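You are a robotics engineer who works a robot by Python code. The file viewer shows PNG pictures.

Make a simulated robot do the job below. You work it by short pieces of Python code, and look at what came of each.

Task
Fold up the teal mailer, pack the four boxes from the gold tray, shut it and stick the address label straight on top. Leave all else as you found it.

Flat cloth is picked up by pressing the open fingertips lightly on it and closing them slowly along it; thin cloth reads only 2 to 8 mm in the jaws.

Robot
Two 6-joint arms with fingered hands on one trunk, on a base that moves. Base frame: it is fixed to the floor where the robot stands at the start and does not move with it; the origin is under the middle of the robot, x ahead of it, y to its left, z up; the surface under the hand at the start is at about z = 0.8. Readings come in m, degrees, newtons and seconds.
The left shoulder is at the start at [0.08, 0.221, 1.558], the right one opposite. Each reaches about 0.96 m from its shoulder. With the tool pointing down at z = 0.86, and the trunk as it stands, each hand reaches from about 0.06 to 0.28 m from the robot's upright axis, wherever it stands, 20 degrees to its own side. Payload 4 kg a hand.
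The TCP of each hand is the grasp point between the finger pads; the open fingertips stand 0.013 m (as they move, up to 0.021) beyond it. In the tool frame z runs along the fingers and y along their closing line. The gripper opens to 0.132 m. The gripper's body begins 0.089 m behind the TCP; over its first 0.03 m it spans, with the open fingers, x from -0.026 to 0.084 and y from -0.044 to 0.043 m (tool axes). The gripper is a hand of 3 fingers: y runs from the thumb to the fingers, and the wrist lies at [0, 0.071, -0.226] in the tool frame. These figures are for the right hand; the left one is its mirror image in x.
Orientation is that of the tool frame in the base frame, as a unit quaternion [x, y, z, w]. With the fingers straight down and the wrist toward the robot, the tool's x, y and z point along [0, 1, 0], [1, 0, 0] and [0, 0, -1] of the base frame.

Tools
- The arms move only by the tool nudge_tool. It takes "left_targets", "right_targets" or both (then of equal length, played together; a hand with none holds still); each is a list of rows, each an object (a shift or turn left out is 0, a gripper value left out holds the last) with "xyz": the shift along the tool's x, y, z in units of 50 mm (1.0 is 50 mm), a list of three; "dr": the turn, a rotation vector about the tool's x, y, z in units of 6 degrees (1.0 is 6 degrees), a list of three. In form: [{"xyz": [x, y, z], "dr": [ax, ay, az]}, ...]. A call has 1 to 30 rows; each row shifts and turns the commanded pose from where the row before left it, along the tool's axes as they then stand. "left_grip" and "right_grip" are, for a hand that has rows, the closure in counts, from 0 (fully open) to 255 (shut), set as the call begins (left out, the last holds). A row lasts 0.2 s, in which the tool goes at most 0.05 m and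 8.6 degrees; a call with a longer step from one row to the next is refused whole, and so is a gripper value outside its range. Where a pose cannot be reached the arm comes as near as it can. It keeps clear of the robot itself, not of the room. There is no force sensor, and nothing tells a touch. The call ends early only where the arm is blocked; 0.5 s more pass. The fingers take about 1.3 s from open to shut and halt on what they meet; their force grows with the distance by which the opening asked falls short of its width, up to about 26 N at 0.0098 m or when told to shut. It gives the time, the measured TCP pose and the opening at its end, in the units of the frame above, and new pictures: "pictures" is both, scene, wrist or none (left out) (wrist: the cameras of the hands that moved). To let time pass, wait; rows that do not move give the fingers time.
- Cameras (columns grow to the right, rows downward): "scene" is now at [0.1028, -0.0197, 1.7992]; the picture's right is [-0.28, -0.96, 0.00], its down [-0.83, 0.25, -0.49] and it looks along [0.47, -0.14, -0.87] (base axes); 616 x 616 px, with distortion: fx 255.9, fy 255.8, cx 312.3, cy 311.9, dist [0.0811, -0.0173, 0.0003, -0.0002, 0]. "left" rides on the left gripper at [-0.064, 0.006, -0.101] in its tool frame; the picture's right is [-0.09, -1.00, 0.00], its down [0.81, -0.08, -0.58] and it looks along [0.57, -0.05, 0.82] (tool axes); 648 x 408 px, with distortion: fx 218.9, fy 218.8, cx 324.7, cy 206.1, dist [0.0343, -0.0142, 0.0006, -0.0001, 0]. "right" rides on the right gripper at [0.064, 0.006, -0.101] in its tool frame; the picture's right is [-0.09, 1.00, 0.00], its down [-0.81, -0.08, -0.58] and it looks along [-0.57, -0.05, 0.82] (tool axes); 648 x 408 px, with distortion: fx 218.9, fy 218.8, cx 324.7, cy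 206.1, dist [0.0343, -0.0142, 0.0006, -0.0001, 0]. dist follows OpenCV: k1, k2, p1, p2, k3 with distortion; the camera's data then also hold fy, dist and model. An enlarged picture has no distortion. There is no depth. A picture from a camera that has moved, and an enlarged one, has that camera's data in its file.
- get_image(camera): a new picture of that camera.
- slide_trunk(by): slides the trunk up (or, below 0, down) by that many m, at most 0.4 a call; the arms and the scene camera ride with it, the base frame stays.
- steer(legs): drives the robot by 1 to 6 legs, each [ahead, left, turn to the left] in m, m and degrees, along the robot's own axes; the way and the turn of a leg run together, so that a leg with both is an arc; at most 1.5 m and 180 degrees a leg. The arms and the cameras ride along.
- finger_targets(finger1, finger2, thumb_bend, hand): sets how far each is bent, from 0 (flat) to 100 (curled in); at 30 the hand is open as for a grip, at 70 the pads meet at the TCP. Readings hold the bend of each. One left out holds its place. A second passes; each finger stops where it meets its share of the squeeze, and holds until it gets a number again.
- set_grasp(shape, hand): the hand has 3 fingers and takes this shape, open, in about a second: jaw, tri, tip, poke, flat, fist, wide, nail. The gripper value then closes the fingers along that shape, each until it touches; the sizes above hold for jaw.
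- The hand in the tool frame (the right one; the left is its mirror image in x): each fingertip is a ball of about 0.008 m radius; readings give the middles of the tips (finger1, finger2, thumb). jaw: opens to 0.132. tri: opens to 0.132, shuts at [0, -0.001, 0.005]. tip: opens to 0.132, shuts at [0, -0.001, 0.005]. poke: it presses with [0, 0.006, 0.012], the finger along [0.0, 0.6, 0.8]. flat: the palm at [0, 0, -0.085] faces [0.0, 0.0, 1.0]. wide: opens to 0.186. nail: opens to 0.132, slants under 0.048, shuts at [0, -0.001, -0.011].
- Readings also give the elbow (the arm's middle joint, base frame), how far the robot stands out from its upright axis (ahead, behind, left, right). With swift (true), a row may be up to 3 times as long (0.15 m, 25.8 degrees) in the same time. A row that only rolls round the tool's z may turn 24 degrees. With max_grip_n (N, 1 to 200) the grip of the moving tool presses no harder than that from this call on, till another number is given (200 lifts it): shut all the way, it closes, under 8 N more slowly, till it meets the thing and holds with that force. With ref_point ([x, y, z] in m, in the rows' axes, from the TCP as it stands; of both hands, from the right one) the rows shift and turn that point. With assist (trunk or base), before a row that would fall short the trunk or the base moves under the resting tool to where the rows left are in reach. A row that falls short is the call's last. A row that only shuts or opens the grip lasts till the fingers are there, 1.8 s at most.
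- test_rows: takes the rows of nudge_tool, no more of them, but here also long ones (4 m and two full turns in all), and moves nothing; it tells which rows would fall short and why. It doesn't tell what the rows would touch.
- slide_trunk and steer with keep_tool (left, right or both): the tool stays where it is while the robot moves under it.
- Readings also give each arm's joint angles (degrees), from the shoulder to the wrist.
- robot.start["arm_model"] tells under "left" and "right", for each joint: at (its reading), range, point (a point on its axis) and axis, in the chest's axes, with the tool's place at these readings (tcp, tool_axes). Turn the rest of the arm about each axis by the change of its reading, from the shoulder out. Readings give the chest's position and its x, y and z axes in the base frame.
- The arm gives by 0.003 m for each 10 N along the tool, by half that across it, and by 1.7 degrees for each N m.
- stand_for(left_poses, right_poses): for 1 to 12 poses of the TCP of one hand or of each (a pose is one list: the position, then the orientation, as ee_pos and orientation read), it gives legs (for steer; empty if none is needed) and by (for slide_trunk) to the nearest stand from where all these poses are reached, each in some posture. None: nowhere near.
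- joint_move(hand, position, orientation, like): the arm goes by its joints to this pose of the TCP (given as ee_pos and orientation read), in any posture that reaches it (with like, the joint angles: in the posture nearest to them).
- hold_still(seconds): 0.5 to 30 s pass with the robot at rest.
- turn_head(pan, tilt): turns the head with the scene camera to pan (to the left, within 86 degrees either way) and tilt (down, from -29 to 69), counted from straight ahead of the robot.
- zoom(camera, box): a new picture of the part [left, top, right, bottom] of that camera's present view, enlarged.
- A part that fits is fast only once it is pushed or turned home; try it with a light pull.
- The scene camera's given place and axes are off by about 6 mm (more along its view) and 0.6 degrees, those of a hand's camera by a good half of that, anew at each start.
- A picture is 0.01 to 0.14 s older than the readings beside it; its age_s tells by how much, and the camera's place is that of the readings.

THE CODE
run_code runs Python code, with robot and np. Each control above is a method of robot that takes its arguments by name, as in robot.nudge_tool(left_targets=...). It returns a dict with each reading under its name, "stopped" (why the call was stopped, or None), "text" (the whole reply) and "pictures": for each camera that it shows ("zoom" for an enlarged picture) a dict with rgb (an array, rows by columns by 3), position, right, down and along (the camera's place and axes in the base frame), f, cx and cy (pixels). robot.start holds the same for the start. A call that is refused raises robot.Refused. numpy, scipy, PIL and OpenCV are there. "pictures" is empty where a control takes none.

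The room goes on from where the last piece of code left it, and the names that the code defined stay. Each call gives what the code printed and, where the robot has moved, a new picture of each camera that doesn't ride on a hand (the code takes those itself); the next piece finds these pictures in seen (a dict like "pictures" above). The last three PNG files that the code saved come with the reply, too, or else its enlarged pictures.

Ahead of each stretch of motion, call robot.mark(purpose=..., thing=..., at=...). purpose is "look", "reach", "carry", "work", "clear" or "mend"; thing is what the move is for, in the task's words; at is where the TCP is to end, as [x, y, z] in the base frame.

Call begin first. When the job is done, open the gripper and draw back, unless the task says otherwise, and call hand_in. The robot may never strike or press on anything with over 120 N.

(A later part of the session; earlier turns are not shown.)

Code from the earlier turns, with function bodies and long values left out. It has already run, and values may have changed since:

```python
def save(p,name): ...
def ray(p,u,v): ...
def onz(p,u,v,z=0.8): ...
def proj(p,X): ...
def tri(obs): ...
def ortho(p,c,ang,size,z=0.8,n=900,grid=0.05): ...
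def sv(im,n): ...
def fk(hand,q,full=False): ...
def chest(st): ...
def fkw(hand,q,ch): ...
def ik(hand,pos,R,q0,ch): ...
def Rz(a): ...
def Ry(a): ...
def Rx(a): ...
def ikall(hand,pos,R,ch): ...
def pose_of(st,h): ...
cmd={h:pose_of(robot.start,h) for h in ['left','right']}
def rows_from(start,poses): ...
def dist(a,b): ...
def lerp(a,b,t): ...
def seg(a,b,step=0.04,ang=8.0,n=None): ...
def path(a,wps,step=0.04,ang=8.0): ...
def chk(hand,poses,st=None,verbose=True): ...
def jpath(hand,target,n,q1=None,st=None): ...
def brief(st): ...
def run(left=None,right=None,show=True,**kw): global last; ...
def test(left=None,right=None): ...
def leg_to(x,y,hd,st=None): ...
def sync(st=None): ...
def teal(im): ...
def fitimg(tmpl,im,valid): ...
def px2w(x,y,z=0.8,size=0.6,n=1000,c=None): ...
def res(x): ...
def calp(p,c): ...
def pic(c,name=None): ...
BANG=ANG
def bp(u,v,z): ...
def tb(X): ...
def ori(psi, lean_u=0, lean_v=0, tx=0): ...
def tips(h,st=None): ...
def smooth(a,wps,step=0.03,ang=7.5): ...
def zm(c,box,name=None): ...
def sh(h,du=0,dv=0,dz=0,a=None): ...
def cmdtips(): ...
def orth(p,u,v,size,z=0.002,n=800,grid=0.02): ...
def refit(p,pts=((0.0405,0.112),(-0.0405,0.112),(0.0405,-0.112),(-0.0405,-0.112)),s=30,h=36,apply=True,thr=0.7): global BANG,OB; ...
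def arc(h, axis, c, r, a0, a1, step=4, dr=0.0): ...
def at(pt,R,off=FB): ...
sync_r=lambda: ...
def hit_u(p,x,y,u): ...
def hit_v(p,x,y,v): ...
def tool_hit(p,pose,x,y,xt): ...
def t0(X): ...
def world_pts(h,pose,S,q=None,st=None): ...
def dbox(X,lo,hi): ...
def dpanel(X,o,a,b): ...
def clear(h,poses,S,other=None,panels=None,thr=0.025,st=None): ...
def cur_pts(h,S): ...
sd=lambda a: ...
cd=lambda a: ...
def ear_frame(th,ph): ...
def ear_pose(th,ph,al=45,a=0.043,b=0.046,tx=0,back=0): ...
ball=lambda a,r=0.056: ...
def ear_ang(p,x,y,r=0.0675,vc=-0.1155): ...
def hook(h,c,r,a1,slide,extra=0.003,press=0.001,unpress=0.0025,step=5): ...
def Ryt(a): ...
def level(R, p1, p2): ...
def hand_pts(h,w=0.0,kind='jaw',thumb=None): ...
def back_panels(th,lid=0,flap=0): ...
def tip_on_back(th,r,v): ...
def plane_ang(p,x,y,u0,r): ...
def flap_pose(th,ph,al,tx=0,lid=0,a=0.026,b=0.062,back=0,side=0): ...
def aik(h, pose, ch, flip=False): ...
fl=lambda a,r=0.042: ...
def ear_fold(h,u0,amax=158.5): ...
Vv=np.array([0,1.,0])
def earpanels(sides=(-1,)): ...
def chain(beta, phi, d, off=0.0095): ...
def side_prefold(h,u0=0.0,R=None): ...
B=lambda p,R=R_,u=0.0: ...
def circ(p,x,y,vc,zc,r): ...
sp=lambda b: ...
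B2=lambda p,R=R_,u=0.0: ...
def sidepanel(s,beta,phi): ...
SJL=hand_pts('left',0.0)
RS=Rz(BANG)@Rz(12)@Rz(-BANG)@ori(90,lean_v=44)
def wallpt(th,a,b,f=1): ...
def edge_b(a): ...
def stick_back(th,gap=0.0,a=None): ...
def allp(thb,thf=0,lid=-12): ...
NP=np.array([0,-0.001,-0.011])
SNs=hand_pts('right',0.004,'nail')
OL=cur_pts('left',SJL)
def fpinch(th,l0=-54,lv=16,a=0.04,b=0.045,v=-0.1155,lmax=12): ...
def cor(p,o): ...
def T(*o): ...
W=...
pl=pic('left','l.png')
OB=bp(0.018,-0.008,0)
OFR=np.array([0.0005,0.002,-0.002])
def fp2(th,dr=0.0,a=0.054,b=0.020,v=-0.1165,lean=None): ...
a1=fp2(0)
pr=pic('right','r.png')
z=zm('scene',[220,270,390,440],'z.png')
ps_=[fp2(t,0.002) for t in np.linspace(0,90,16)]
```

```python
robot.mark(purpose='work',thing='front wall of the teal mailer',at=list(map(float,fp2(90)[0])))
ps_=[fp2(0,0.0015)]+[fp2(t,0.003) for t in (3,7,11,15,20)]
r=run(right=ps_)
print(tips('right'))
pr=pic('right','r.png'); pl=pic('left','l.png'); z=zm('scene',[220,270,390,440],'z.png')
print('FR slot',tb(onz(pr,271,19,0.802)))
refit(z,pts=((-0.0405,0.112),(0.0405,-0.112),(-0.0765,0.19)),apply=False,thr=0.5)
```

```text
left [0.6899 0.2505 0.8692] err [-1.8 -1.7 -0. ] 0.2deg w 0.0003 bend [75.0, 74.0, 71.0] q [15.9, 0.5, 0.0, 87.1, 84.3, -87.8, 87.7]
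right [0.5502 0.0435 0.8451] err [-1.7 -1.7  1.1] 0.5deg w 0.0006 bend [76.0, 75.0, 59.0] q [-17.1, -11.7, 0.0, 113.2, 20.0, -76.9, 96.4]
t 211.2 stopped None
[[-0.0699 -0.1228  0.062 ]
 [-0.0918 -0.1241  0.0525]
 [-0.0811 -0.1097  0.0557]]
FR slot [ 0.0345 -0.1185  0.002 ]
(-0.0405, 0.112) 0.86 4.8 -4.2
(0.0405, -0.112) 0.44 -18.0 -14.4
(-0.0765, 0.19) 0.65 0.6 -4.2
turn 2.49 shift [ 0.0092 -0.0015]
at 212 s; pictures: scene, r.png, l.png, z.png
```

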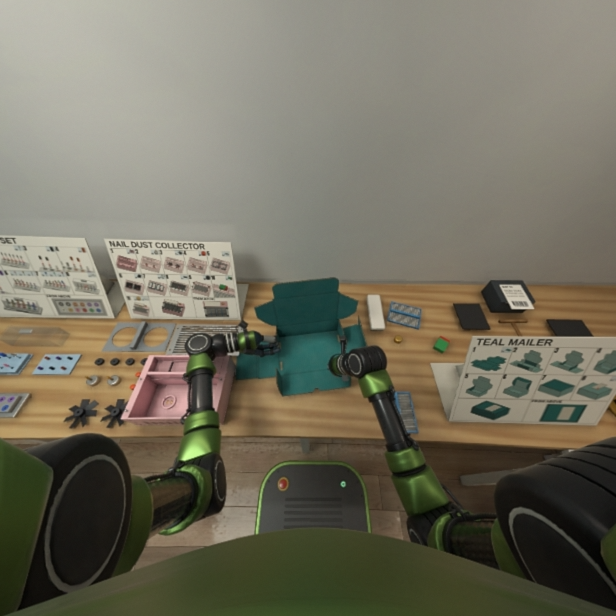

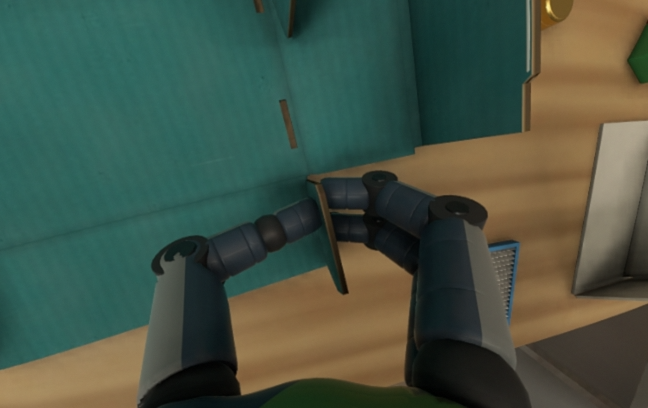

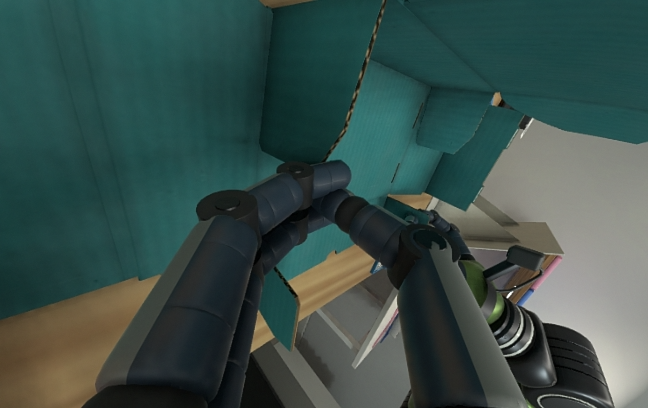

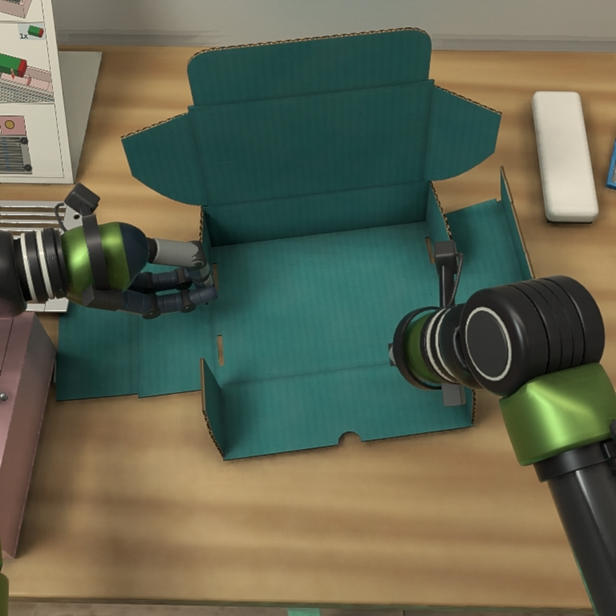

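```python
print('FR slot',tb(onz(pr,282,100,0.802)),tb(onz(pr,294,148,0.802)),'FR corner',tb(onz(pr,307,176,0.802)))
print('FL slot',tb(onz(z,220,349,0.802)),'notch',tb(onz(z,349,432,0.803)),'back crease',tb(onz(z,213,246,0.803)),tb(onz(z,426,221,0.803)))
print('front edge',tb(onz(z,225,460,0.803)),tb(onz(z,472,426,0.803)))
OBs,BAs=OB.copy(),BANG
OB=bp(0.0095,-0.0015,0); BANG+=2.6
refit(z,pts=((-0.0405,0.112),(-0.149,0.0),(-0.0765,0.19)),apply=False,thr=0.5)
print('FR slot',tb(onz(pr,282,100,0.802)),tb(onz(pr,294,148,0.802)),'FR corner',tb(onz(pr,307,176,0.802)))
print('back crease',tb(onz(z,213,246,0.803)),tb(onz(z,426,221,0.803)),'front edge',tb(onz(z,225,460,0.803)),tb(onz(z,472,426,0.803)))
print(tips('left'));print(tips('right'))
```

```text
FR slot [-0.0123 -0.1146  0.002 ] [-0.0447 -0.1159  0.002 ] FR corner [-0.0664 -0.1212  0.002 ]
FL slot [-0.0359  0.1082  0.002 ] notch [-0.1296 -0.0088  0.003 ] back crease [0.0795 0.1126 0.003 ] [ 0.0885 -0.1138  0.003 ]
front edge [-0.1446  0.1062  0.003 ] [-0.1348 -0.1232  0.003 ]
(-0.0405, 0.112) 0.86 0.6 -0.6
(-0.149, 0.0) 1.00 0.6 -0.6
(-0.0765, 0.19) 0.67 0.0 1.2
turn 0.18 shift [0.0007 0.0003]
FR slot [-0.027 -0.112  0.002] [-0.0594 -0.1119  0.002 ] FR corner [-0.0812 -0.1162  0.002 ]
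back crease [0.0751 0.1108 0.003 ] [ 0.0738 -0.1158  0.003 ] front edge [-0.1491  0.1146  0.003 ] [-0.1497 -0.115   0.003 ]
[[ 0.01    0.117   0.0695]
 [-0.0137  0.1136  0.0675]
 [-0.0022  0.1196  0.0679]]
[[-0.0848 -0.1176  0.062 ]
 [-0.1067 -0.1178  0.0525]
 [-0.0954 -0.104   0.0557]]
at 212 s; pictures: none, as the robot has not moved
```

```python
P0=cmd['left']
RLp=ori(97)
tp=(bp(0.0,0.035,0.011),RLp)
w=[sh('left',0.007,0,0.007,P0),sh('left',0.018,0,0.017,P0),sh('left',0.034,0,0.028,P0),sh('left',0.046,-0.004,0.040,P0)]
mid=(bp(0.035,0.055,0.115),lerp(P0,tp,0.65)[1]); ab=(bp(0.0,0.035,0.05),RLp)
Lp=w+path(w[-1],[mid,ab],0.03,8)+path(ab,[sh('left',dz=0.012,a=tp)],0.015)+path(sh('left',dz=0.012,a=tp),[tp],0.004)
SL5=hand_pts('left',0.05,'jaw')
ORn=cur_pts('right',SNs)
def bearL(th):
    w=np.array([cd(th),0,sd(th)]); m=np.array([-sd(th),0,cd(th)]); return (np.array([0.0765,0.1155,0.001])+0.004*w,0.058*w,0.072*(0.1*Vv+0.995*m))
pn=allp(45,0,-8); pn['bearL']=bearL(45)
QL=clear('left',Lp[4:],SL5,other=ORn,panels=pn)
# right arc
al0=16.5; rad=0.058
def fp3(th,dr=0.002,v=None):
    l=np.interp(th,[3,90],[-21,4]); al=al0-(th-3); r_=rad-dr
    v=np.interp(th,[3,40],[-0.112,-0.1165]) if v is None else v
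    return cor(at((-0.079-r_*sd(al),v,0.001+r_*cd(al)),ori(-90,l,16),NP),OFR)
print(tb(cmd['right'][0]),tb(fp3(3,0)[0]),dist(cmd['right'],fp3(3,0)))
OLp=world_pts('left',tp,SL5,QL[-1])
ths=np.linspace(3,90,15)
clear('right',[fp3(t) for t in ths],SNs,other=OLp,panels={k:v for k,v in allp(45,0,-8).items() if 'fear' not in k})
clear('left',[tp]*15,SL5,panels=lambda i:{k:v for k,v in allp(45,ths[i],-8).items() if 'fear' in k});
```

```text
left n 12 worst 0.0000 min [-14.   7.  85.  35. -85.  98.] max [ 11.  11.  97.  76. -76. 120.] end [-14.   9.  85.  35. -76. 116.]
  clear (m,row,sphere): {'bench': (-0.002, 11, 0), 'bearL': (0.0002, 0, 0)} max joint step [5. 2. 4. 8. 2. 6.]
[-0.0899 -0.113   0.044 ] [-0.0918 -0.1139  0.045 ] (np.float64(0.0023390190361547722), np.float64(2.602372679000224))
right n 15 worst 0.0000 min [-17. -11.  80.  21. -95.  94.] max [-13.  14. 112.  24. -78.  98.] end [-13.  14.  80.  24. -95.  98.]
  clear (m,row,sphere): {'bench': (0.0043, 14, 18), 'other': (0.0175, 14, 22), 'outer-1': (0.0053, 14, 0), 'inner-1': (0.0063, 7, 5)} max joint step [0. 2. 3. 0. 3. 1.]
left n 15 worst 0.0000 min [-14.   9.  85.  35. -76. 116.] max [-14.   9.  85.  35. -76. 116.] end [-14.   9.  85.  35. -76. 116.]
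  clear (m,row,sphere): {'bench': (-0.002, 0, 0), 'fear+1': (0.023, 14, 14)} max joint step [0. 0. 0. 0. 0. 0.]
at 212 s; pictures: none, as the robot has not moved
```

```python
robot.mark(purpose='mend',thing='base of the teal mailer (hold it down)',at=list(map(float,tp[0])))
w[-1]=sh('left',0.046,-0.006,0.046,P0)
r=run(left=w+[lerp(w[-1],mid,0.25)],show=False) if dist(w[-1],mid)[1]<33 else None
z=zm('scene',[220,250,390,420],'z.png'); pl=pic('left','l.png'); print(tips('left'))
```

```text
[[0.0539 0.0959 0.1145]
 [0.0307 0.093  0.1133]
 [0.0414 0.0973 0.1139]]
at 215 s; pictures: scene, z.png, l.png
```

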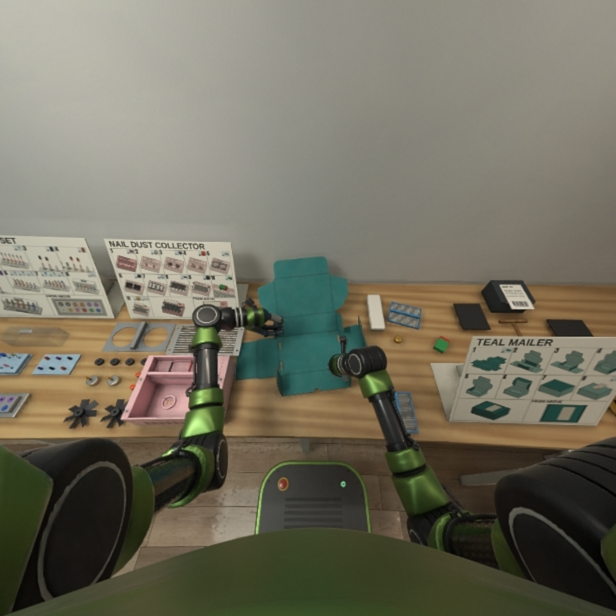

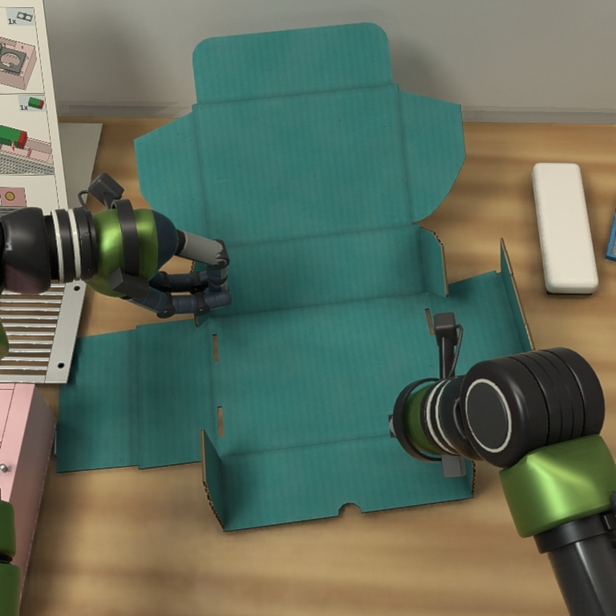

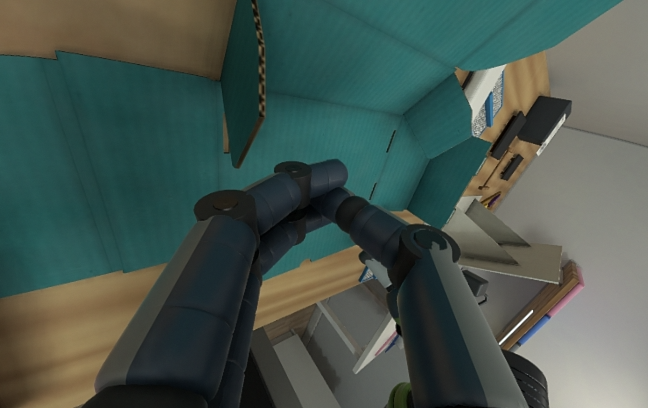

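```python
print(plane_ang(z,418,224,0.0765,0.0725), plane_ang(z,312,235,0.0765,0.0725))
Lp=path(cmd['left'],[mid,ab],0.03,8)+path(ab,[sh('left',dz=0.012,a=tp)],0.015)+path(sh('left',dz=0.012,a=tp),[tp],0.004)
r=run(left=Lp,left_grip=158)
print(tips('left'));print(tips('right'))
z=zm('scene',[220,250,390,420],'z.png'); pl=pic('left','l.png'); pr=pic('right','r.png')
```

```text
[(array([ 0.1346, -0.1158,  0.0443]), 36.7), (array([ 0.1382, -0.1169,  0.0391]), 31.7)] []
left [0.6699 0.1649 0.8175] err [-3.3 -3.9  6.5] 0.3deg w 0.0501 bend [55.0, 55.0, 55.0] q [-14.8, 8.8, 0.0, 87.1, 34.9, -76.2, 117.3]
right [0.5501 0.0428 0.8452] err [-1.8 -2.4  1.2] 0.6deg w 0.0 bend [75.0, 75.0, 59.0] q [-17.1, -11.6, 0.0, 112.9, 20.1, -76.8, 96.2]
t 219.5 stopped None
[[ 0.006   0.0649  0.0129]
 [-0.0167  0.062   0.0126]
 [ 0.0017 -0.0021  0.0133]]
[[-0.0838 -0.1189  0.0608]
 [-0.1067 -0.1186  0.0526]
 [-0.0951 -0.1054  0.0556]]
at 220 s; pictures: scene, z.png, l.png, r.png
```

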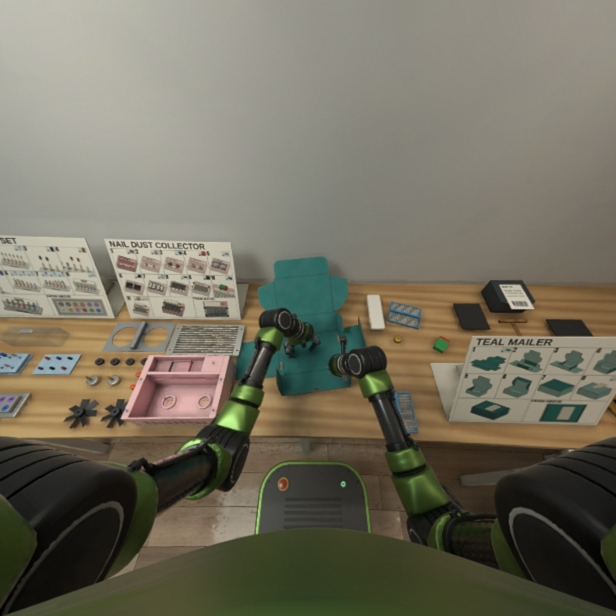

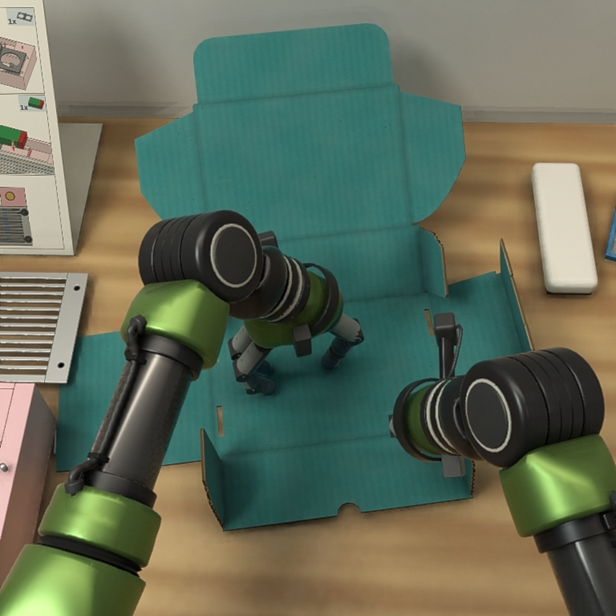

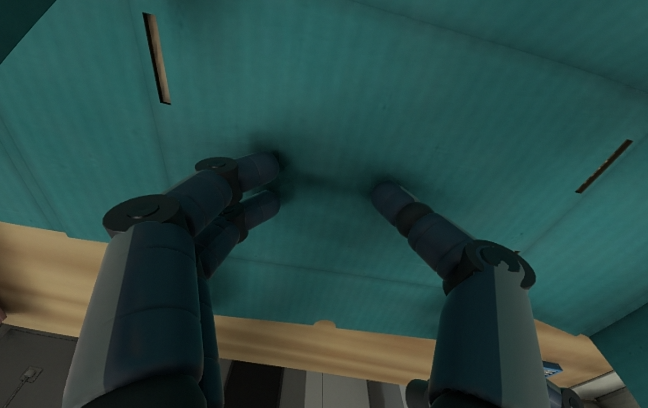

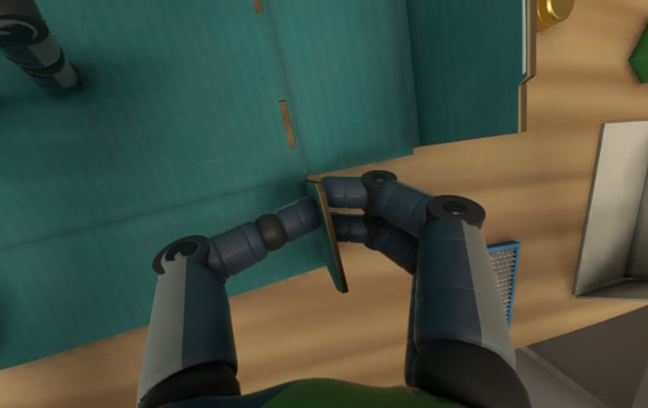

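```python
robot.mark(purpose='work',thing='front wall of the teal mailer',at=list(map(float,fp3(90)[0])))
r=run(right=[fp3(t,0.0015) for t in np.linspace(8,52,8)])
print(tips('right'))
z=zm('scene',[220,250,390,420],'z.png'); pl=pic('left','l.png'); pr=pic('right','r.png')
```

```text
left [0.6721 0.1659 0.8174] err [-1.1 -2.9  6.4] 0.4deg w 0.0506 bend [54.0, 55.0, 55.0] q [-14.8, 9.0, 0.0, 86.9, 34.8, -76.0, 117.0]
right [0.5906 0.028  0.8428] err [-1.5 -2.2  6.4] 0.9deg w 0.0014 bend [75.0, 75.0, 59.0] q [-13.4, 3.6, 0.0, 99.2, 23.9, -93.8, 96.9]
t 221.8 stopped None
[[-0.0371 -0.1238  0.056 ]
 [-0.0612 -0.1252  0.0561]
 [-0.0497 -0.1105  0.0543]]
at 222 s; pictures: scene, z.png, l.png, r.png
```

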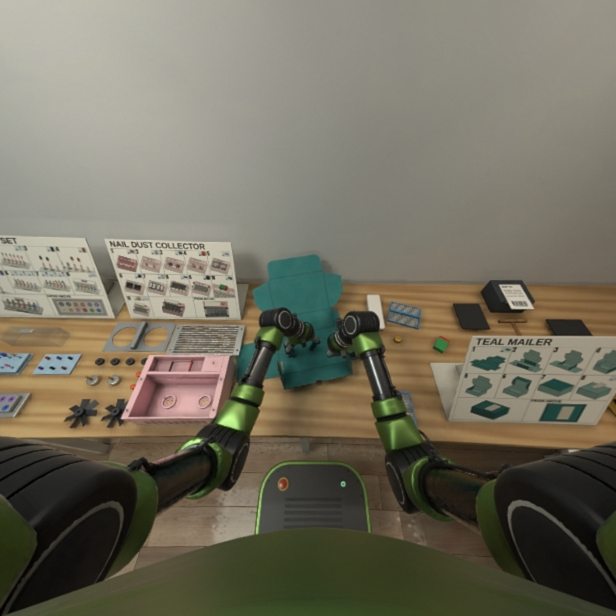

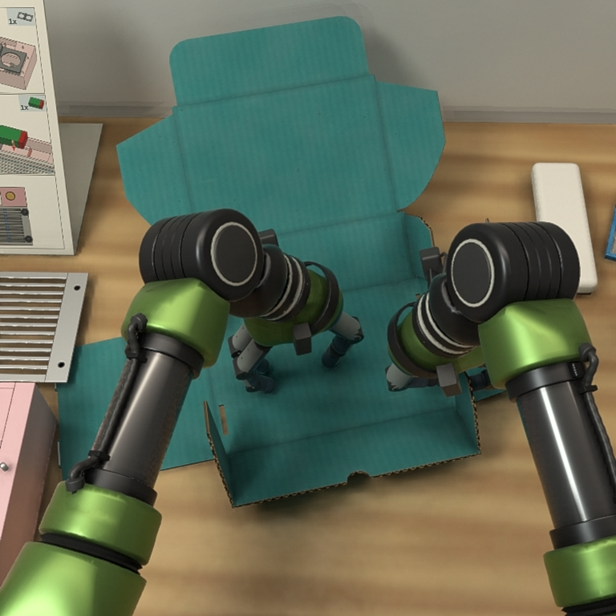

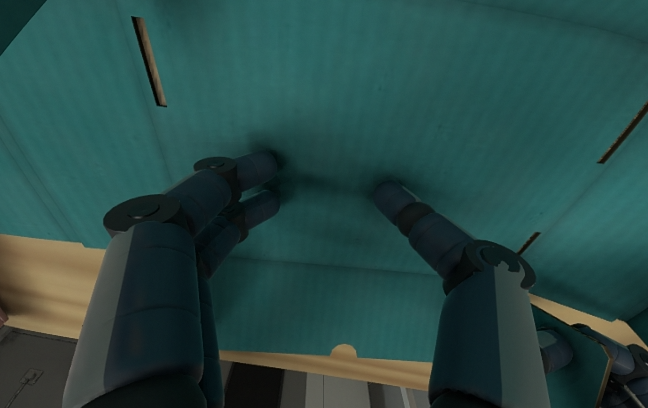

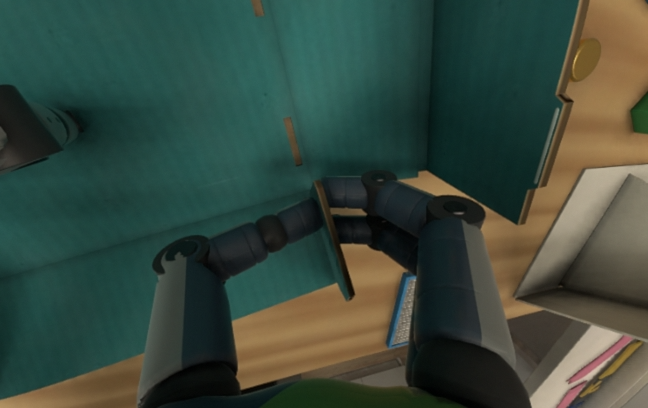

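```python
pts={'BLfar':(pl,138,17),'BLnear':(pl,162,106),'FRfar':(pr,288,117),'FRnear':(pr,298,165),'BRnear':(pr,260,16),'FRfar_l':(pl,538,233),'BRnear_l':(pl,601,163),'FL':(z,224,418)}
for k,(p,x,y) in pts.items(): print(k,tb(onz(p,x,y,0.802)).round(4))
print('notch',T((pl,344,345),(z,358,472)))
print('top R',T((z,479,452),(pr,337,283)))
print('FLear',tb(onz(z,232,506,0.83)))
```

```text
BLfar [0.0552 0.116  0.002 ]
BLnear [0.0235 0.1138 0.002 ]
FRfar [-0.0083 -0.1143  0.002 ]
FRnear [-0.0402 -0.1153  0.002 ]
BRnear [ 0.0412 -0.1094  0.002 ]
FRfar_l [-0.0091 -0.1144  0.002 ]
BRnear_l [ 0.0411 -0.1104  0.002 ]
FL [-0.0392  0.1077  0.002 ]
notch (array([-0.1232, -0.0106,  0.0334]), 0.0012)
top R (array([-0.1221, -0.1243,  0.0402]), 0.0004)
FLear [-0.137   0.1048  0.03  ]
at 222 s; pictures: none, as the robot has not moved
```

```python
OB=bp(0.0075,-0.0003,0); BANG+=4.5
for k,(p,x,y) in pts.items(): print(k,tb(onz(p,x,y,0.802)).round(4))
print(tips('right'), tb(cmd['right'][0]+cmd['right'][1]@NP))
def fp4(th,dr=0.002,lean=None):
    l=np.interp(th,[32,90],[-6,10]) if lean is None else lean; al=-12-(th-32); r_=0.056-dr
    psi=np.interp(th,[32,60],[-94.5,-90])
    return cor(at((-0.078-r_*sd(al),-0.1155,0.001+r_*cd(al)),ori(psi,l,16),NP),OFR)
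print([tb(fp4(t)[0]+fp4(t)[1]@NP).round(4) for t in (32,45,60,75,90)])
```

```text
BLfar [0.0567 0.1122 0.002 ]
BLnear [0.0249 0.1125 0.002 ]
FRfar [-0.0247 -0.1125  0.002 ]
FRnear [-0.0565 -0.1109  0.002 ]
BRnear [ 0.0251 -0.1114  0.002 ]
FRfar_l [-0.0255 -0.1124  0.002 ]
BRnear_l [ 0.0249 -0.1124  0.002 ]
FL [-0.038   0.1113  0.002 ]
[[-0.0541 -0.1196  0.056 ]
 [-0.0783 -0.1191  0.0561]
 [-0.0657 -0.1053  0.0543]] [-0.0649 -0.1094  0.0467]
[array([-0.0666, -0.1134,  0.0518]), array([-0.055 , -0.1134,  0.0479]), array([-0.0431, -0.1134,  0.0404]), array([-0.0336, -0.1134,  0.03  ]), array([-0.0271, -0.1134,  0.0175])]
at 222 s; pictures: none, as the robot has not moved
```

```python
def fp5(th,dz):
    p=fp4(th,0.0); return sh('right',du=-0.001,dz=-dz,a=p)
ps_=[fp5(t,d) for t,d in ((38,0.006),(45,0.006),(52,0.005),(59,0.004),(66,0.004),(73,0.003))]
print([tb(p[0]+p[1]@NP).round(4) for p in ps_])
r=run(right=ps_)
print(tips('right'))
z=zm('scene',[220,250,390,420],'z.png'); pl=pic('left','l.png'); pr=pic('right','r.png')
```

```text
[array([-0.0615, -0.1134,  0.0463]), array([-0.0551, -0.1134,  0.0438]), array([-0.0491, -0.1134,  0.0415]), array([-0.0436, -0.1134,  0.0385]), array([-0.0385, -0.1134,  0.0339]), array([-0.0341, -0.1134,  0.0297])]
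left [0.6721 0.166  0.8173] err [-1.1 -2.8  6.3] 0.3deg w 0.0503 bend [54.0, 55.0, 55.0] q [-14.8, 8.9, 0.0, 87.1, 34.8, -76.2, 117.1]
right [0.6176 0.0201 0.8246] err [-2.5 -1.8  5.2] 0.7deg w 0.0008 bend [74.0, 76.0, 59.0] q [-12.6, 15.8, 0.0, 80.5, 24.9, -101.1, 95.0]
t 223.6 stopped None
[[-0.0237 -0.1256  0.0349]
 [-0.048  -0.123   0.0411]
 [-0.0357 -0.1098  0.0378]]
at 224 s; pictures: scene, z.png, l.png, r.png
```

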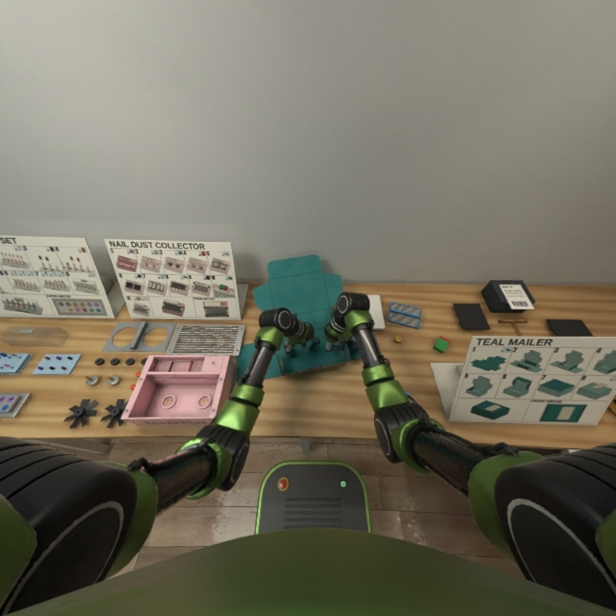

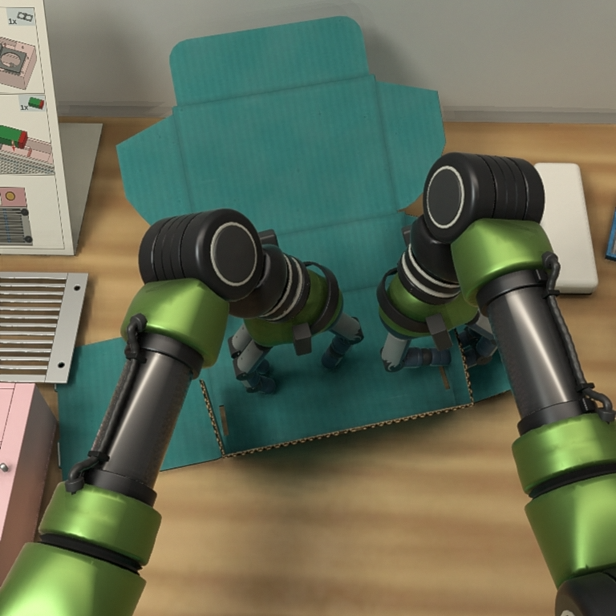

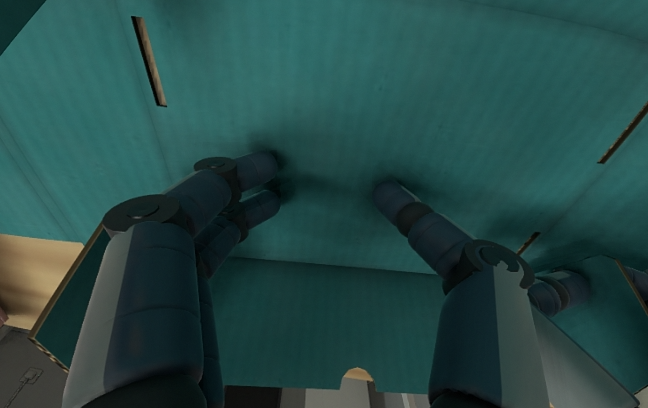

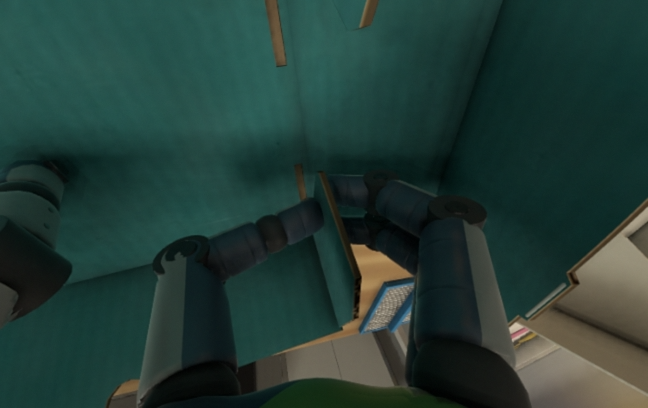

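```python
print(plane_ang(pl,375,392,-0.0765,0.0725), plane_ang(z,471,405,-0.0765,0.0725), plane_ang(z,224,456,-0.0765,0.0725))
print(T((z,471,405),(pr,341,330)))
ps_=[fp5(t,d) for t,d in ((79,0.003),(85,0.003),(90,0.003))]
r=run(right=ps_)
print(tips('right'))
z=zm('scene',[220,250,390,420],'z.png'); pl=pic('left','l.png'); pr=pic('right','r.png')
```

```text
[(array([-0.0878, -0.0054,  0.0726]), 98.9), (array([-0.1032, -0.0103,  0.0684]), 111.6)] [(array([-0.1036, -0.1125,  0.0683]), 111.9), (array([-0.0494, -0.146 , -0.0661]), -68.0)] [(array([-0.1029,  0.1148,  0.0686]), 111.3), (array([-0.0485,  0.1198, -0.0658]), -67.3)]
(array([-0.1044, -0.1131,  0.0708]), 0.0012)
left [0.6721 0.1663 0.8172] err [-1.1 -2.5  6.2] 0.2deg w 0.0514 bend [55.0, 54.0, 55.0] q [-14.7, 8.8, 0.0, 87.1, 34.9, -76.1, 117.1]
right [0.6252 0.0187 0.809 ] err [-1.9 -2.2  4. ] 0.6deg w 0.0004 bend [75.0, 76.0, 59.0] q [-12.6, 20.3, 0.0, 71.2, 24.9, -100.8, 95.0]
t 224.7 stopped None
[[-0.0157 -0.1236  0.0187]
 [-0.0384 -0.1231  0.0257]
 [-0.0269 -0.11    0.022 ]]
at 225 s; pictures: scene, z.png, l.png, r.png
```

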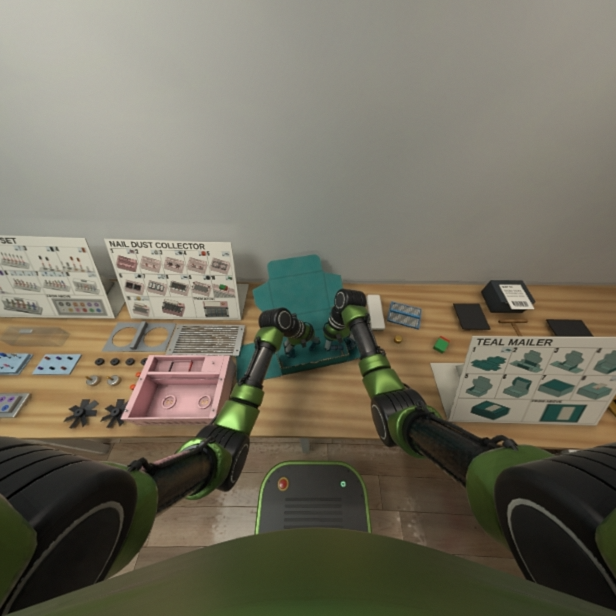

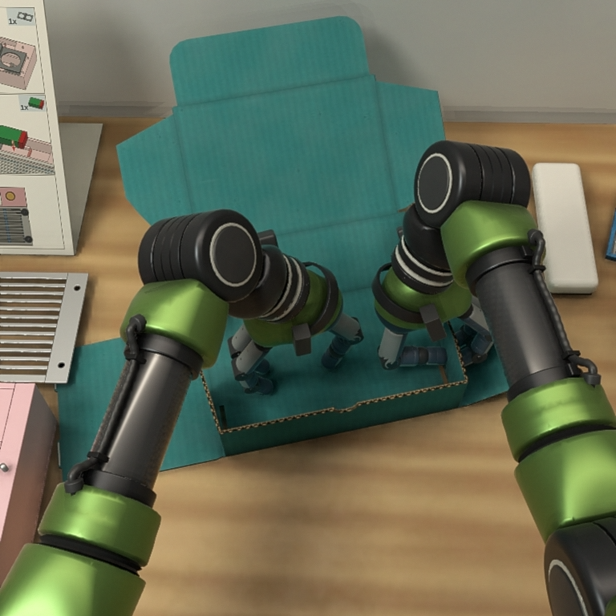

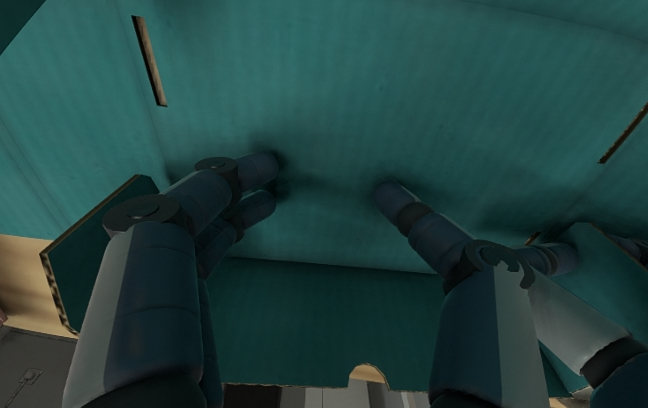

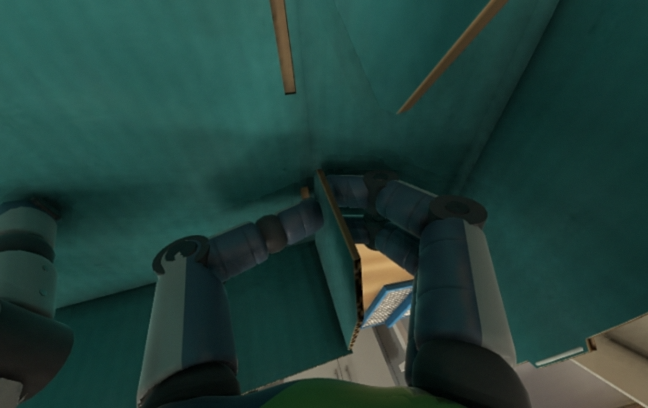

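```python
print('front top',plane_ang(z,466,381,-0.0765,0.0725)[0], plane_ang(z,220,433,-0.0765,0.0725)[0],T((z,466,381),(pr,350,354)))
print('FL ear corners', hit_u(pl,43,254,-0.0045), hit_u(pl,137,175,-0.0045), hit_u(pl,68,327,-0.029))
print('back wall',plane_ang(z,401,211,0.0765,0.0725), plane_ang(z,300,229,0.0765,0.0725),plane_ang(z,300,229,0.0765,0.074))
print('BR ear', T((pr,399,113),(z,447,298)) )
print('lid top', plane_ang(z,265,27,0.0765,0.288))
z1=zm('left',[0,120,220,360],'z1.png'); z2=zm('scene',[262,335,312,385],'z2.png')
```

```text
front top (array([-0.0817, -0.1138,  0.0734]), 94.1) (array([-0.0828,  0.1149,  0.0733]), 95.0) (array([-0.0826, -0.1139,  0.0757]), 0.0006)
FL ear corners [-0.0045  0.1172  0.0672] [-0.0045  0.1228  0.0179] [-0.029   0.1142  0.0765]
back wall [] [] []
BR ear (array([ 0.0272, -0.1343,  0.0409]), 0.0041)
lid top [(array([0.2538, 0.0049, 0.2279]), 52.0), (array([0.2912, 0.0004, 0.1929]), 41.8)]
at 225 s; pictures: z1.png, z2.png
```

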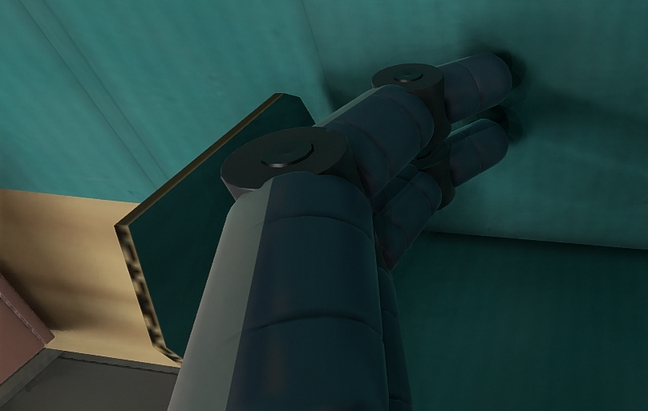

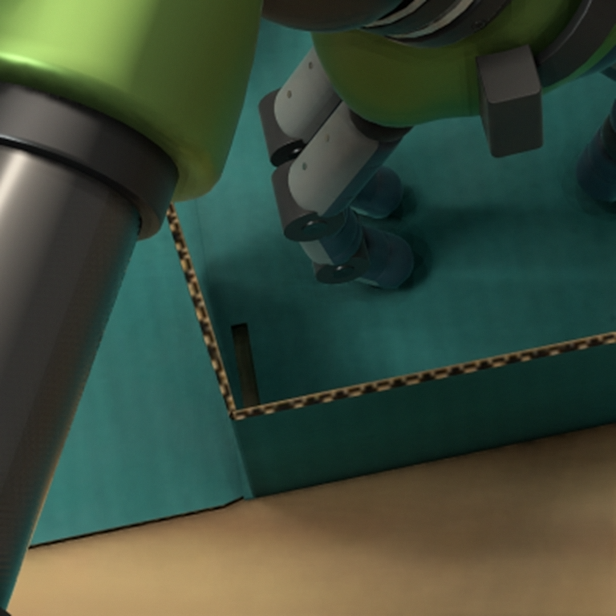

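```python
OFF1=np.array([-0.012,0.002,0.0035]); OFL=np.array([0.0019,0.0015,0.0])
def rear(th,gap=0.0,v=0.114):
    a=np.interp(th,[38,90],[0.0711,0.0646]); b=np.interp(th,[38,90],[0.0639,0.0672])
    p=wallpt(th,a,b); return cor(at((p[0],v,p[1]+0.0015+gap),RS,OFF1),OFL)
pre=rear(38,0.018)
L0=[sh('left',dz=d) for d in (0.004,0.012,0.03)]
m1=(bp(0.015,0.04,0.095),lerp(L0[-1],pre,0.25)[1]); m2=(bp(0.05,0.085,0.122),lerp(L0[-1],pre,0.7)[1])
Lp=path(L0[-1],[m1,m2,pre],0.025,6)
Rp=[sh('right',dz=-d,du=-0.0005,a=fp4(90,0,lean=l)) for d,l in ((0.0035,7),(0.0045,4),(0.0055,1))]
ORn=world_pts('right',Rp[-1],SNs,chk('right',Rp)[1][-1])
pn=allp(40,86,0); pn['bearL']=bearL(40)
clear('left',Lp+[rear(t) for t in np.linspace(38,90,10)],SJL,other=ORn,panels=lambda i:pn if i<len(Lp) else {k:v for k,v in allp(38+52*(i-len(Lp))/9,90,0).items() if 'fear' not in k})
clear('right',Rp,SNs,panels={k:v for k,v in allp(90,0,0).items() if 'fear' not in k});
```

```text
right n 3 worst 0.0000 min [-13.  15.  72.  24. -97.  92.] max [-13.  19.  78.  24. -93.  94.] end [-13.  15.  78.  24. -93.  92.]
left n 20 worst 0.0000 min [-12.   1.  78.  38. -87.  88.] max [ 15.  12.  96.  84. -81. 118.] end [ 15.   1.  86.  84. -87.  88.]
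  clear (m,row,sphere): {'flapL': (0.017, 19, 33), 'bearL': (0.0084, 8, 1)} max joint step [4. 1. 4. 6. 1. 4.]
right n 3 worst 0.0000 min [-13.  15.  72.  24. -97.  92.] max [-13.  19.  78.  24. -93.  94.] end [-13.  15.  78.  24. -93.  92.]
  clear (m,row,sphere): {'bench': (-0.0007, 2, 18), 'back': (0.018, 0, 33), 'lid': (0.0051, 0, 33), 'flapR': (0.0084, 0, 33), 'outer-1': (0.0016, 2, 0), 'inner-1': (0.0131, 0, 14)} max joint step [0. 2. 3. 0. 2. 1.]
at 225 s; pictures: none, as the robot has not moved
```

```python
robot.mark(purpose='reach',thing='back-left ear of the teal mailer',at=list(map(float,rear(38)[0])))
r=run(left=L0,right=Rp,show=False)
r=run(left=Lp,left_grip=255,max_grip_n=200)
print(tips('left'));print(tips('right'))
z=zm('scene',[220,250,390,420],'z.png'); pl=pic('left','l.png'); pr=pic('right','r.png')
```

```text
left [0.7596 0.2328 0.9206] err [-2.1 -3.3  0.8] 0.3deg w 0.0003 bend [73.0, 73.0, 74.0] q [14.6, 10.7, 0.0, 83.1, 84.0, -87.1, 94.1]
right [0.6297 0.0193 0.8059] err [ 0.6 -1.2  3.5] 0.7deg w 0.0006 bend [75.0, 75.0, 59.0] q [-12.7, 14.6, 0.0, 79.4, 24.4, -95.0, 92.4]
t 228.4 stopped None
[[0.0834 0.1125 0.1177]
 [0.0595 0.1076 0.1179]
 [0.0708 0.1108 0.1205]]
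[[-0.0126 -0.1219  0.0178]
 [-0.0363 -0.1224  0.0196]
 [-0.0239 -0.1082  0.0174]]
at 228 s; pictures: scene, z.png, l.png, r.png
```

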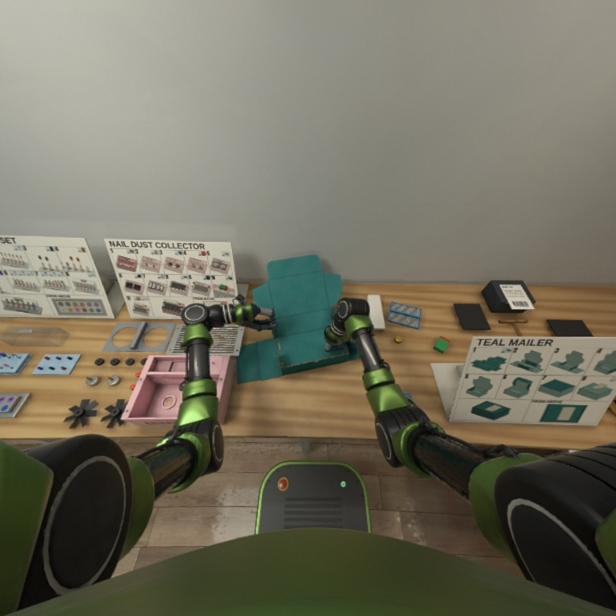

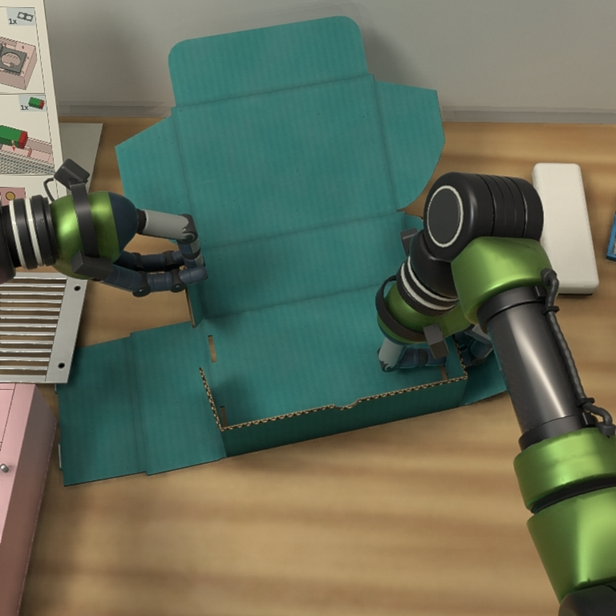

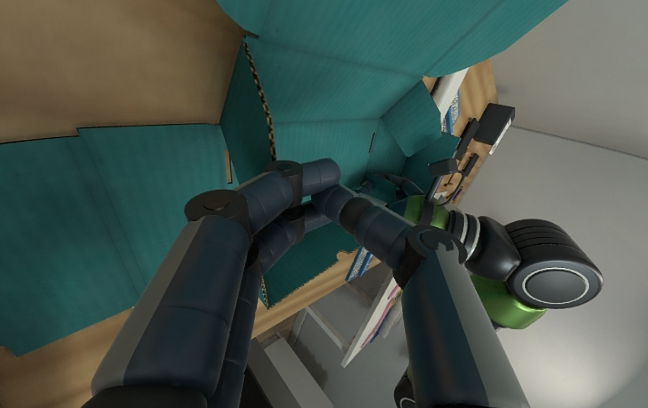

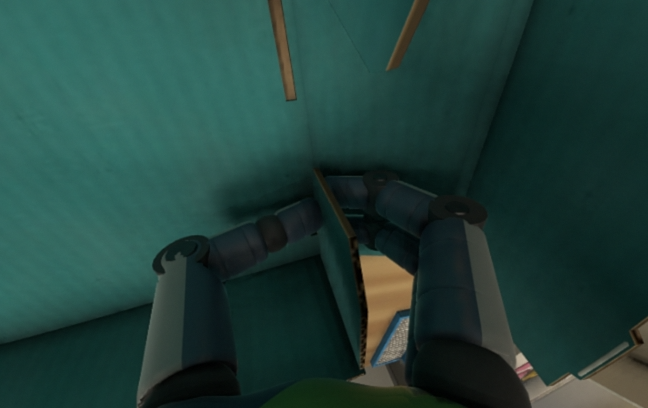

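```python
print('wall top corner',hit_v(pl,245,36,0.1155),'bottom',hit_v(pl,221,124,0.1155))
for v in (0.118,0.121,0.124): print(v,'ear corner',hit_v(pl,271,126,v),hit_v(pl,274,158,v))
print('front top',plane_ang(z,466,376,-0.0765,0.0725)[0], plane_ang(z,220,428,-0.0765,0.0725)[0])
print('BL slot',tb(onz(pl,227,150,0.802)),tb(onz(pl,229,182,0.802)),tb(onz(z,212,348,0.802)))
z1=zm('left',[190,20,370,200],'z1.png'); z2=zm('scene',[255,315,305,365],'z2.png')
```

```text
wall top corner [0.135  0.1155 0.0492] bottom [0.0795 0.1155 0.0078]
0.118 ear corner [0.0967 0.118  0.0787] [0.0797 0.118  0.0824]
0.121 ear corner [0.0979 0.121  0.0833] [0.0817 0.121  0.0868]
0.124 ear corner [0.0992 0.124  0.0878] [0.0837 0.124  0.0912]
front top (array([-0.0763, -0.1148,  0.0735]), 89.9) (array([-0.0776,  0.1145,  0.0735]), 90.9)
BL slot [0.0565 0.1102 0.002 ] [0.0262 0.1109 0.002 ] [0.0417 0.1122 0.002 ]
at 228 s; pictures: z1.png, z2.png
```

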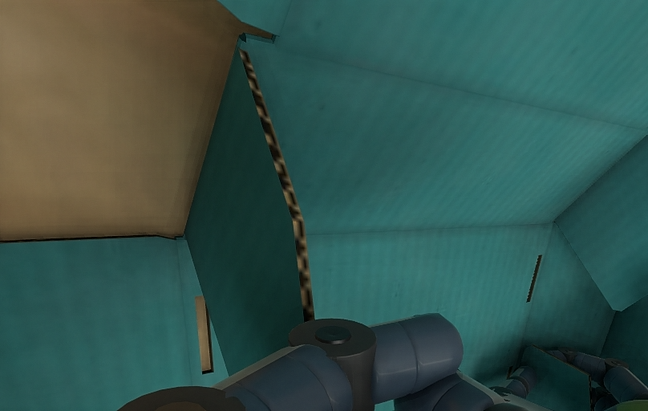

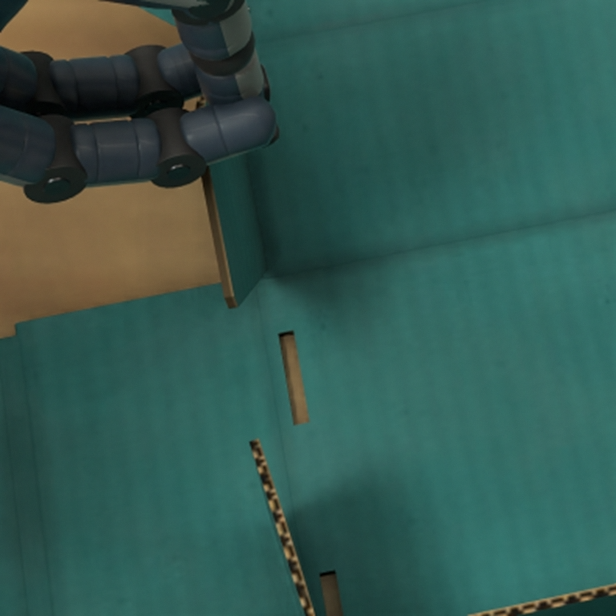

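```python
print(tb(onz(z2,254,441,0.8555)))
robot.mark(purpose='work',thing='back wall of the teal mailer',at=list(map(float,rear(90)[0])))
Lp=[rear(38,g,0.116) for g in (0.010,0.003,-0.0005)]+[rear(t,-0.0015,0.116) for t in np.linspace(42,70,7)]
r=run(left=Lp)
print(tips('left'));print(tips('right'))
z=zm('scene',[220,250,390,420],'z.png'); pl=pic('left','l.png'); pr=pic('right','r.png')
```

```text
[-0.0053  0.1243  0.0555]
left [0.7133 0.2443 0.8911] err [-2.2 -0.9  1.3] 0.2deg w 0.0003 bend [73.0, 73.0, 74.0] q [15.2, 3.6, 0.0, 87.1, 84.2, -87.3, 90.9]
right [0.6298 0.0193 0.8059] err [ 0.7 -1.2  3.5] 0.5deg w 0.0 bend [75.0, 75.0, 59.0] q [-12.7, 14.7, 0.0, 79.3, 24.4, -94.9, 92.4]
t 230.9 stopped None
[[0.0351 0.1166 0.0887]
 [0.012  0.112  0.0884]
 [0.0233 0.1152 0.091 ]]
[[-0.0132 -0.1219  0.0192]
 [-0.0363 -0.1224  0.0195]
 [-0.0238 -0.1082  0.0174]]
at 231 s; pictures: scene, z.png, l.png, r.png
```

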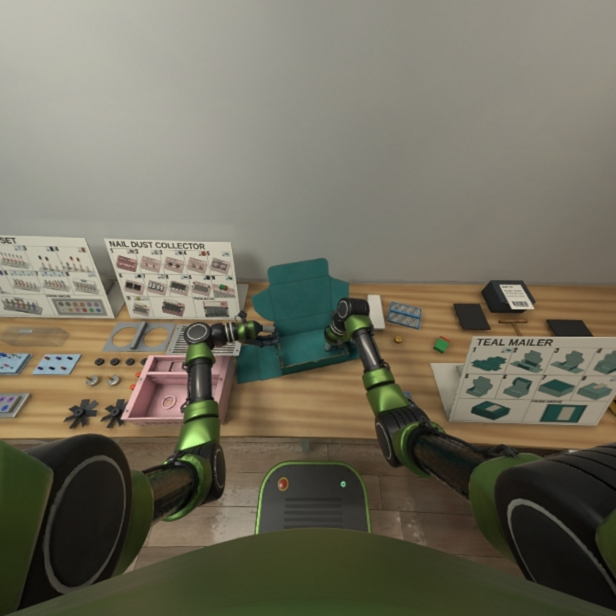

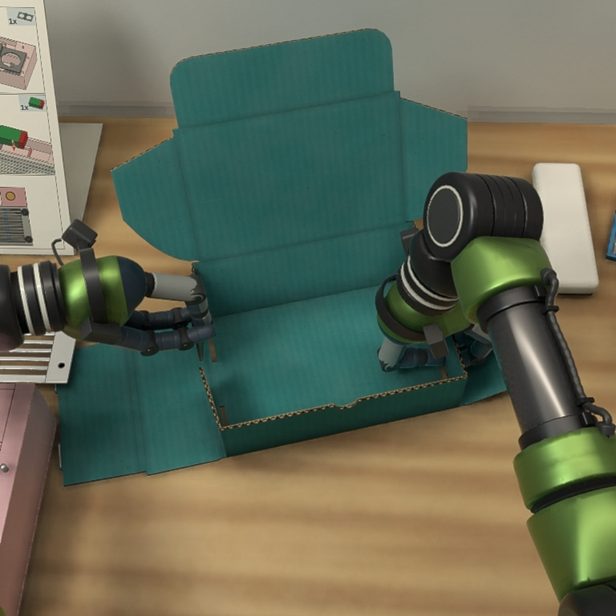

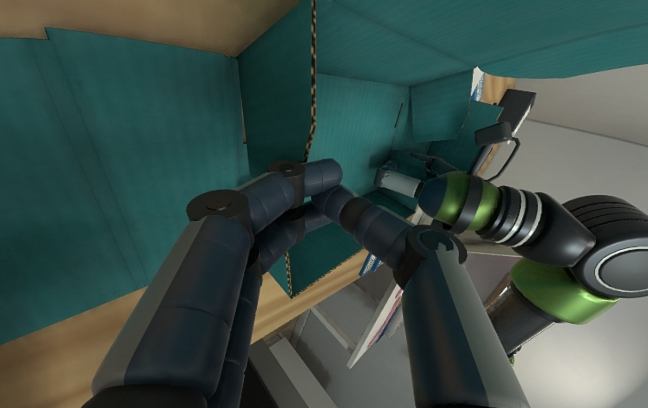

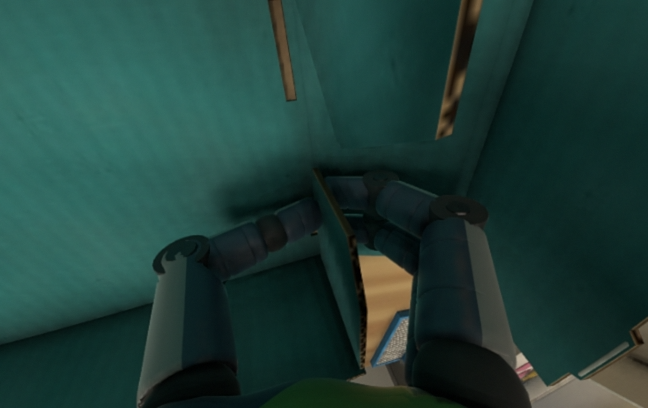

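```python
Lp=[rear(t,g,0.117) for t,g in ((75,-0.0015),(80,-0.0015),(85,-0.002),(88,-0.002),(90,-0.0025))]
r=run(left=Lp)
print(tips('left'));print(tips('right'))
z=zm('scene',[220,250,390,420],'z.png'); pl=pic('left','l.png'); pr=pic('right','r.png');z1=zm('left',[200,0,440,330],'z1.png')
```

```text
left [0.6909 0.2475 0.8737] err [-0.9 -2.3  2.6] 0.3deg w 0.0003 bend [74.0, 73.0, 74.0] q [15.5, 0.3, 0.0, 88.0, 84.3, -87.3, 88.4]
right [0.6298 0.0193 0.8059] err [ 0.7 -1.2  3.5] 0.5deg w 0.0 bend [75.0, 75.0, 59.0] q [-12.7, 14.7, 0.0, 79.2, 24.4, -94.9, 92.4]
t 232.3 stopped None
[[ 0.013   0.1163  0.0726]
 [-0.0107  0.1117  0.071 ]
 [ 0.0007  0.115   0.0736]]
[[-0.0132 -0.1219  0.0192]
 [-0.0363 -0.1224  0.0195]
 [-0.0238 -0.1082  0.0174]]
at 232 s; pictures: scene, l.png, r.png, z1.png
```

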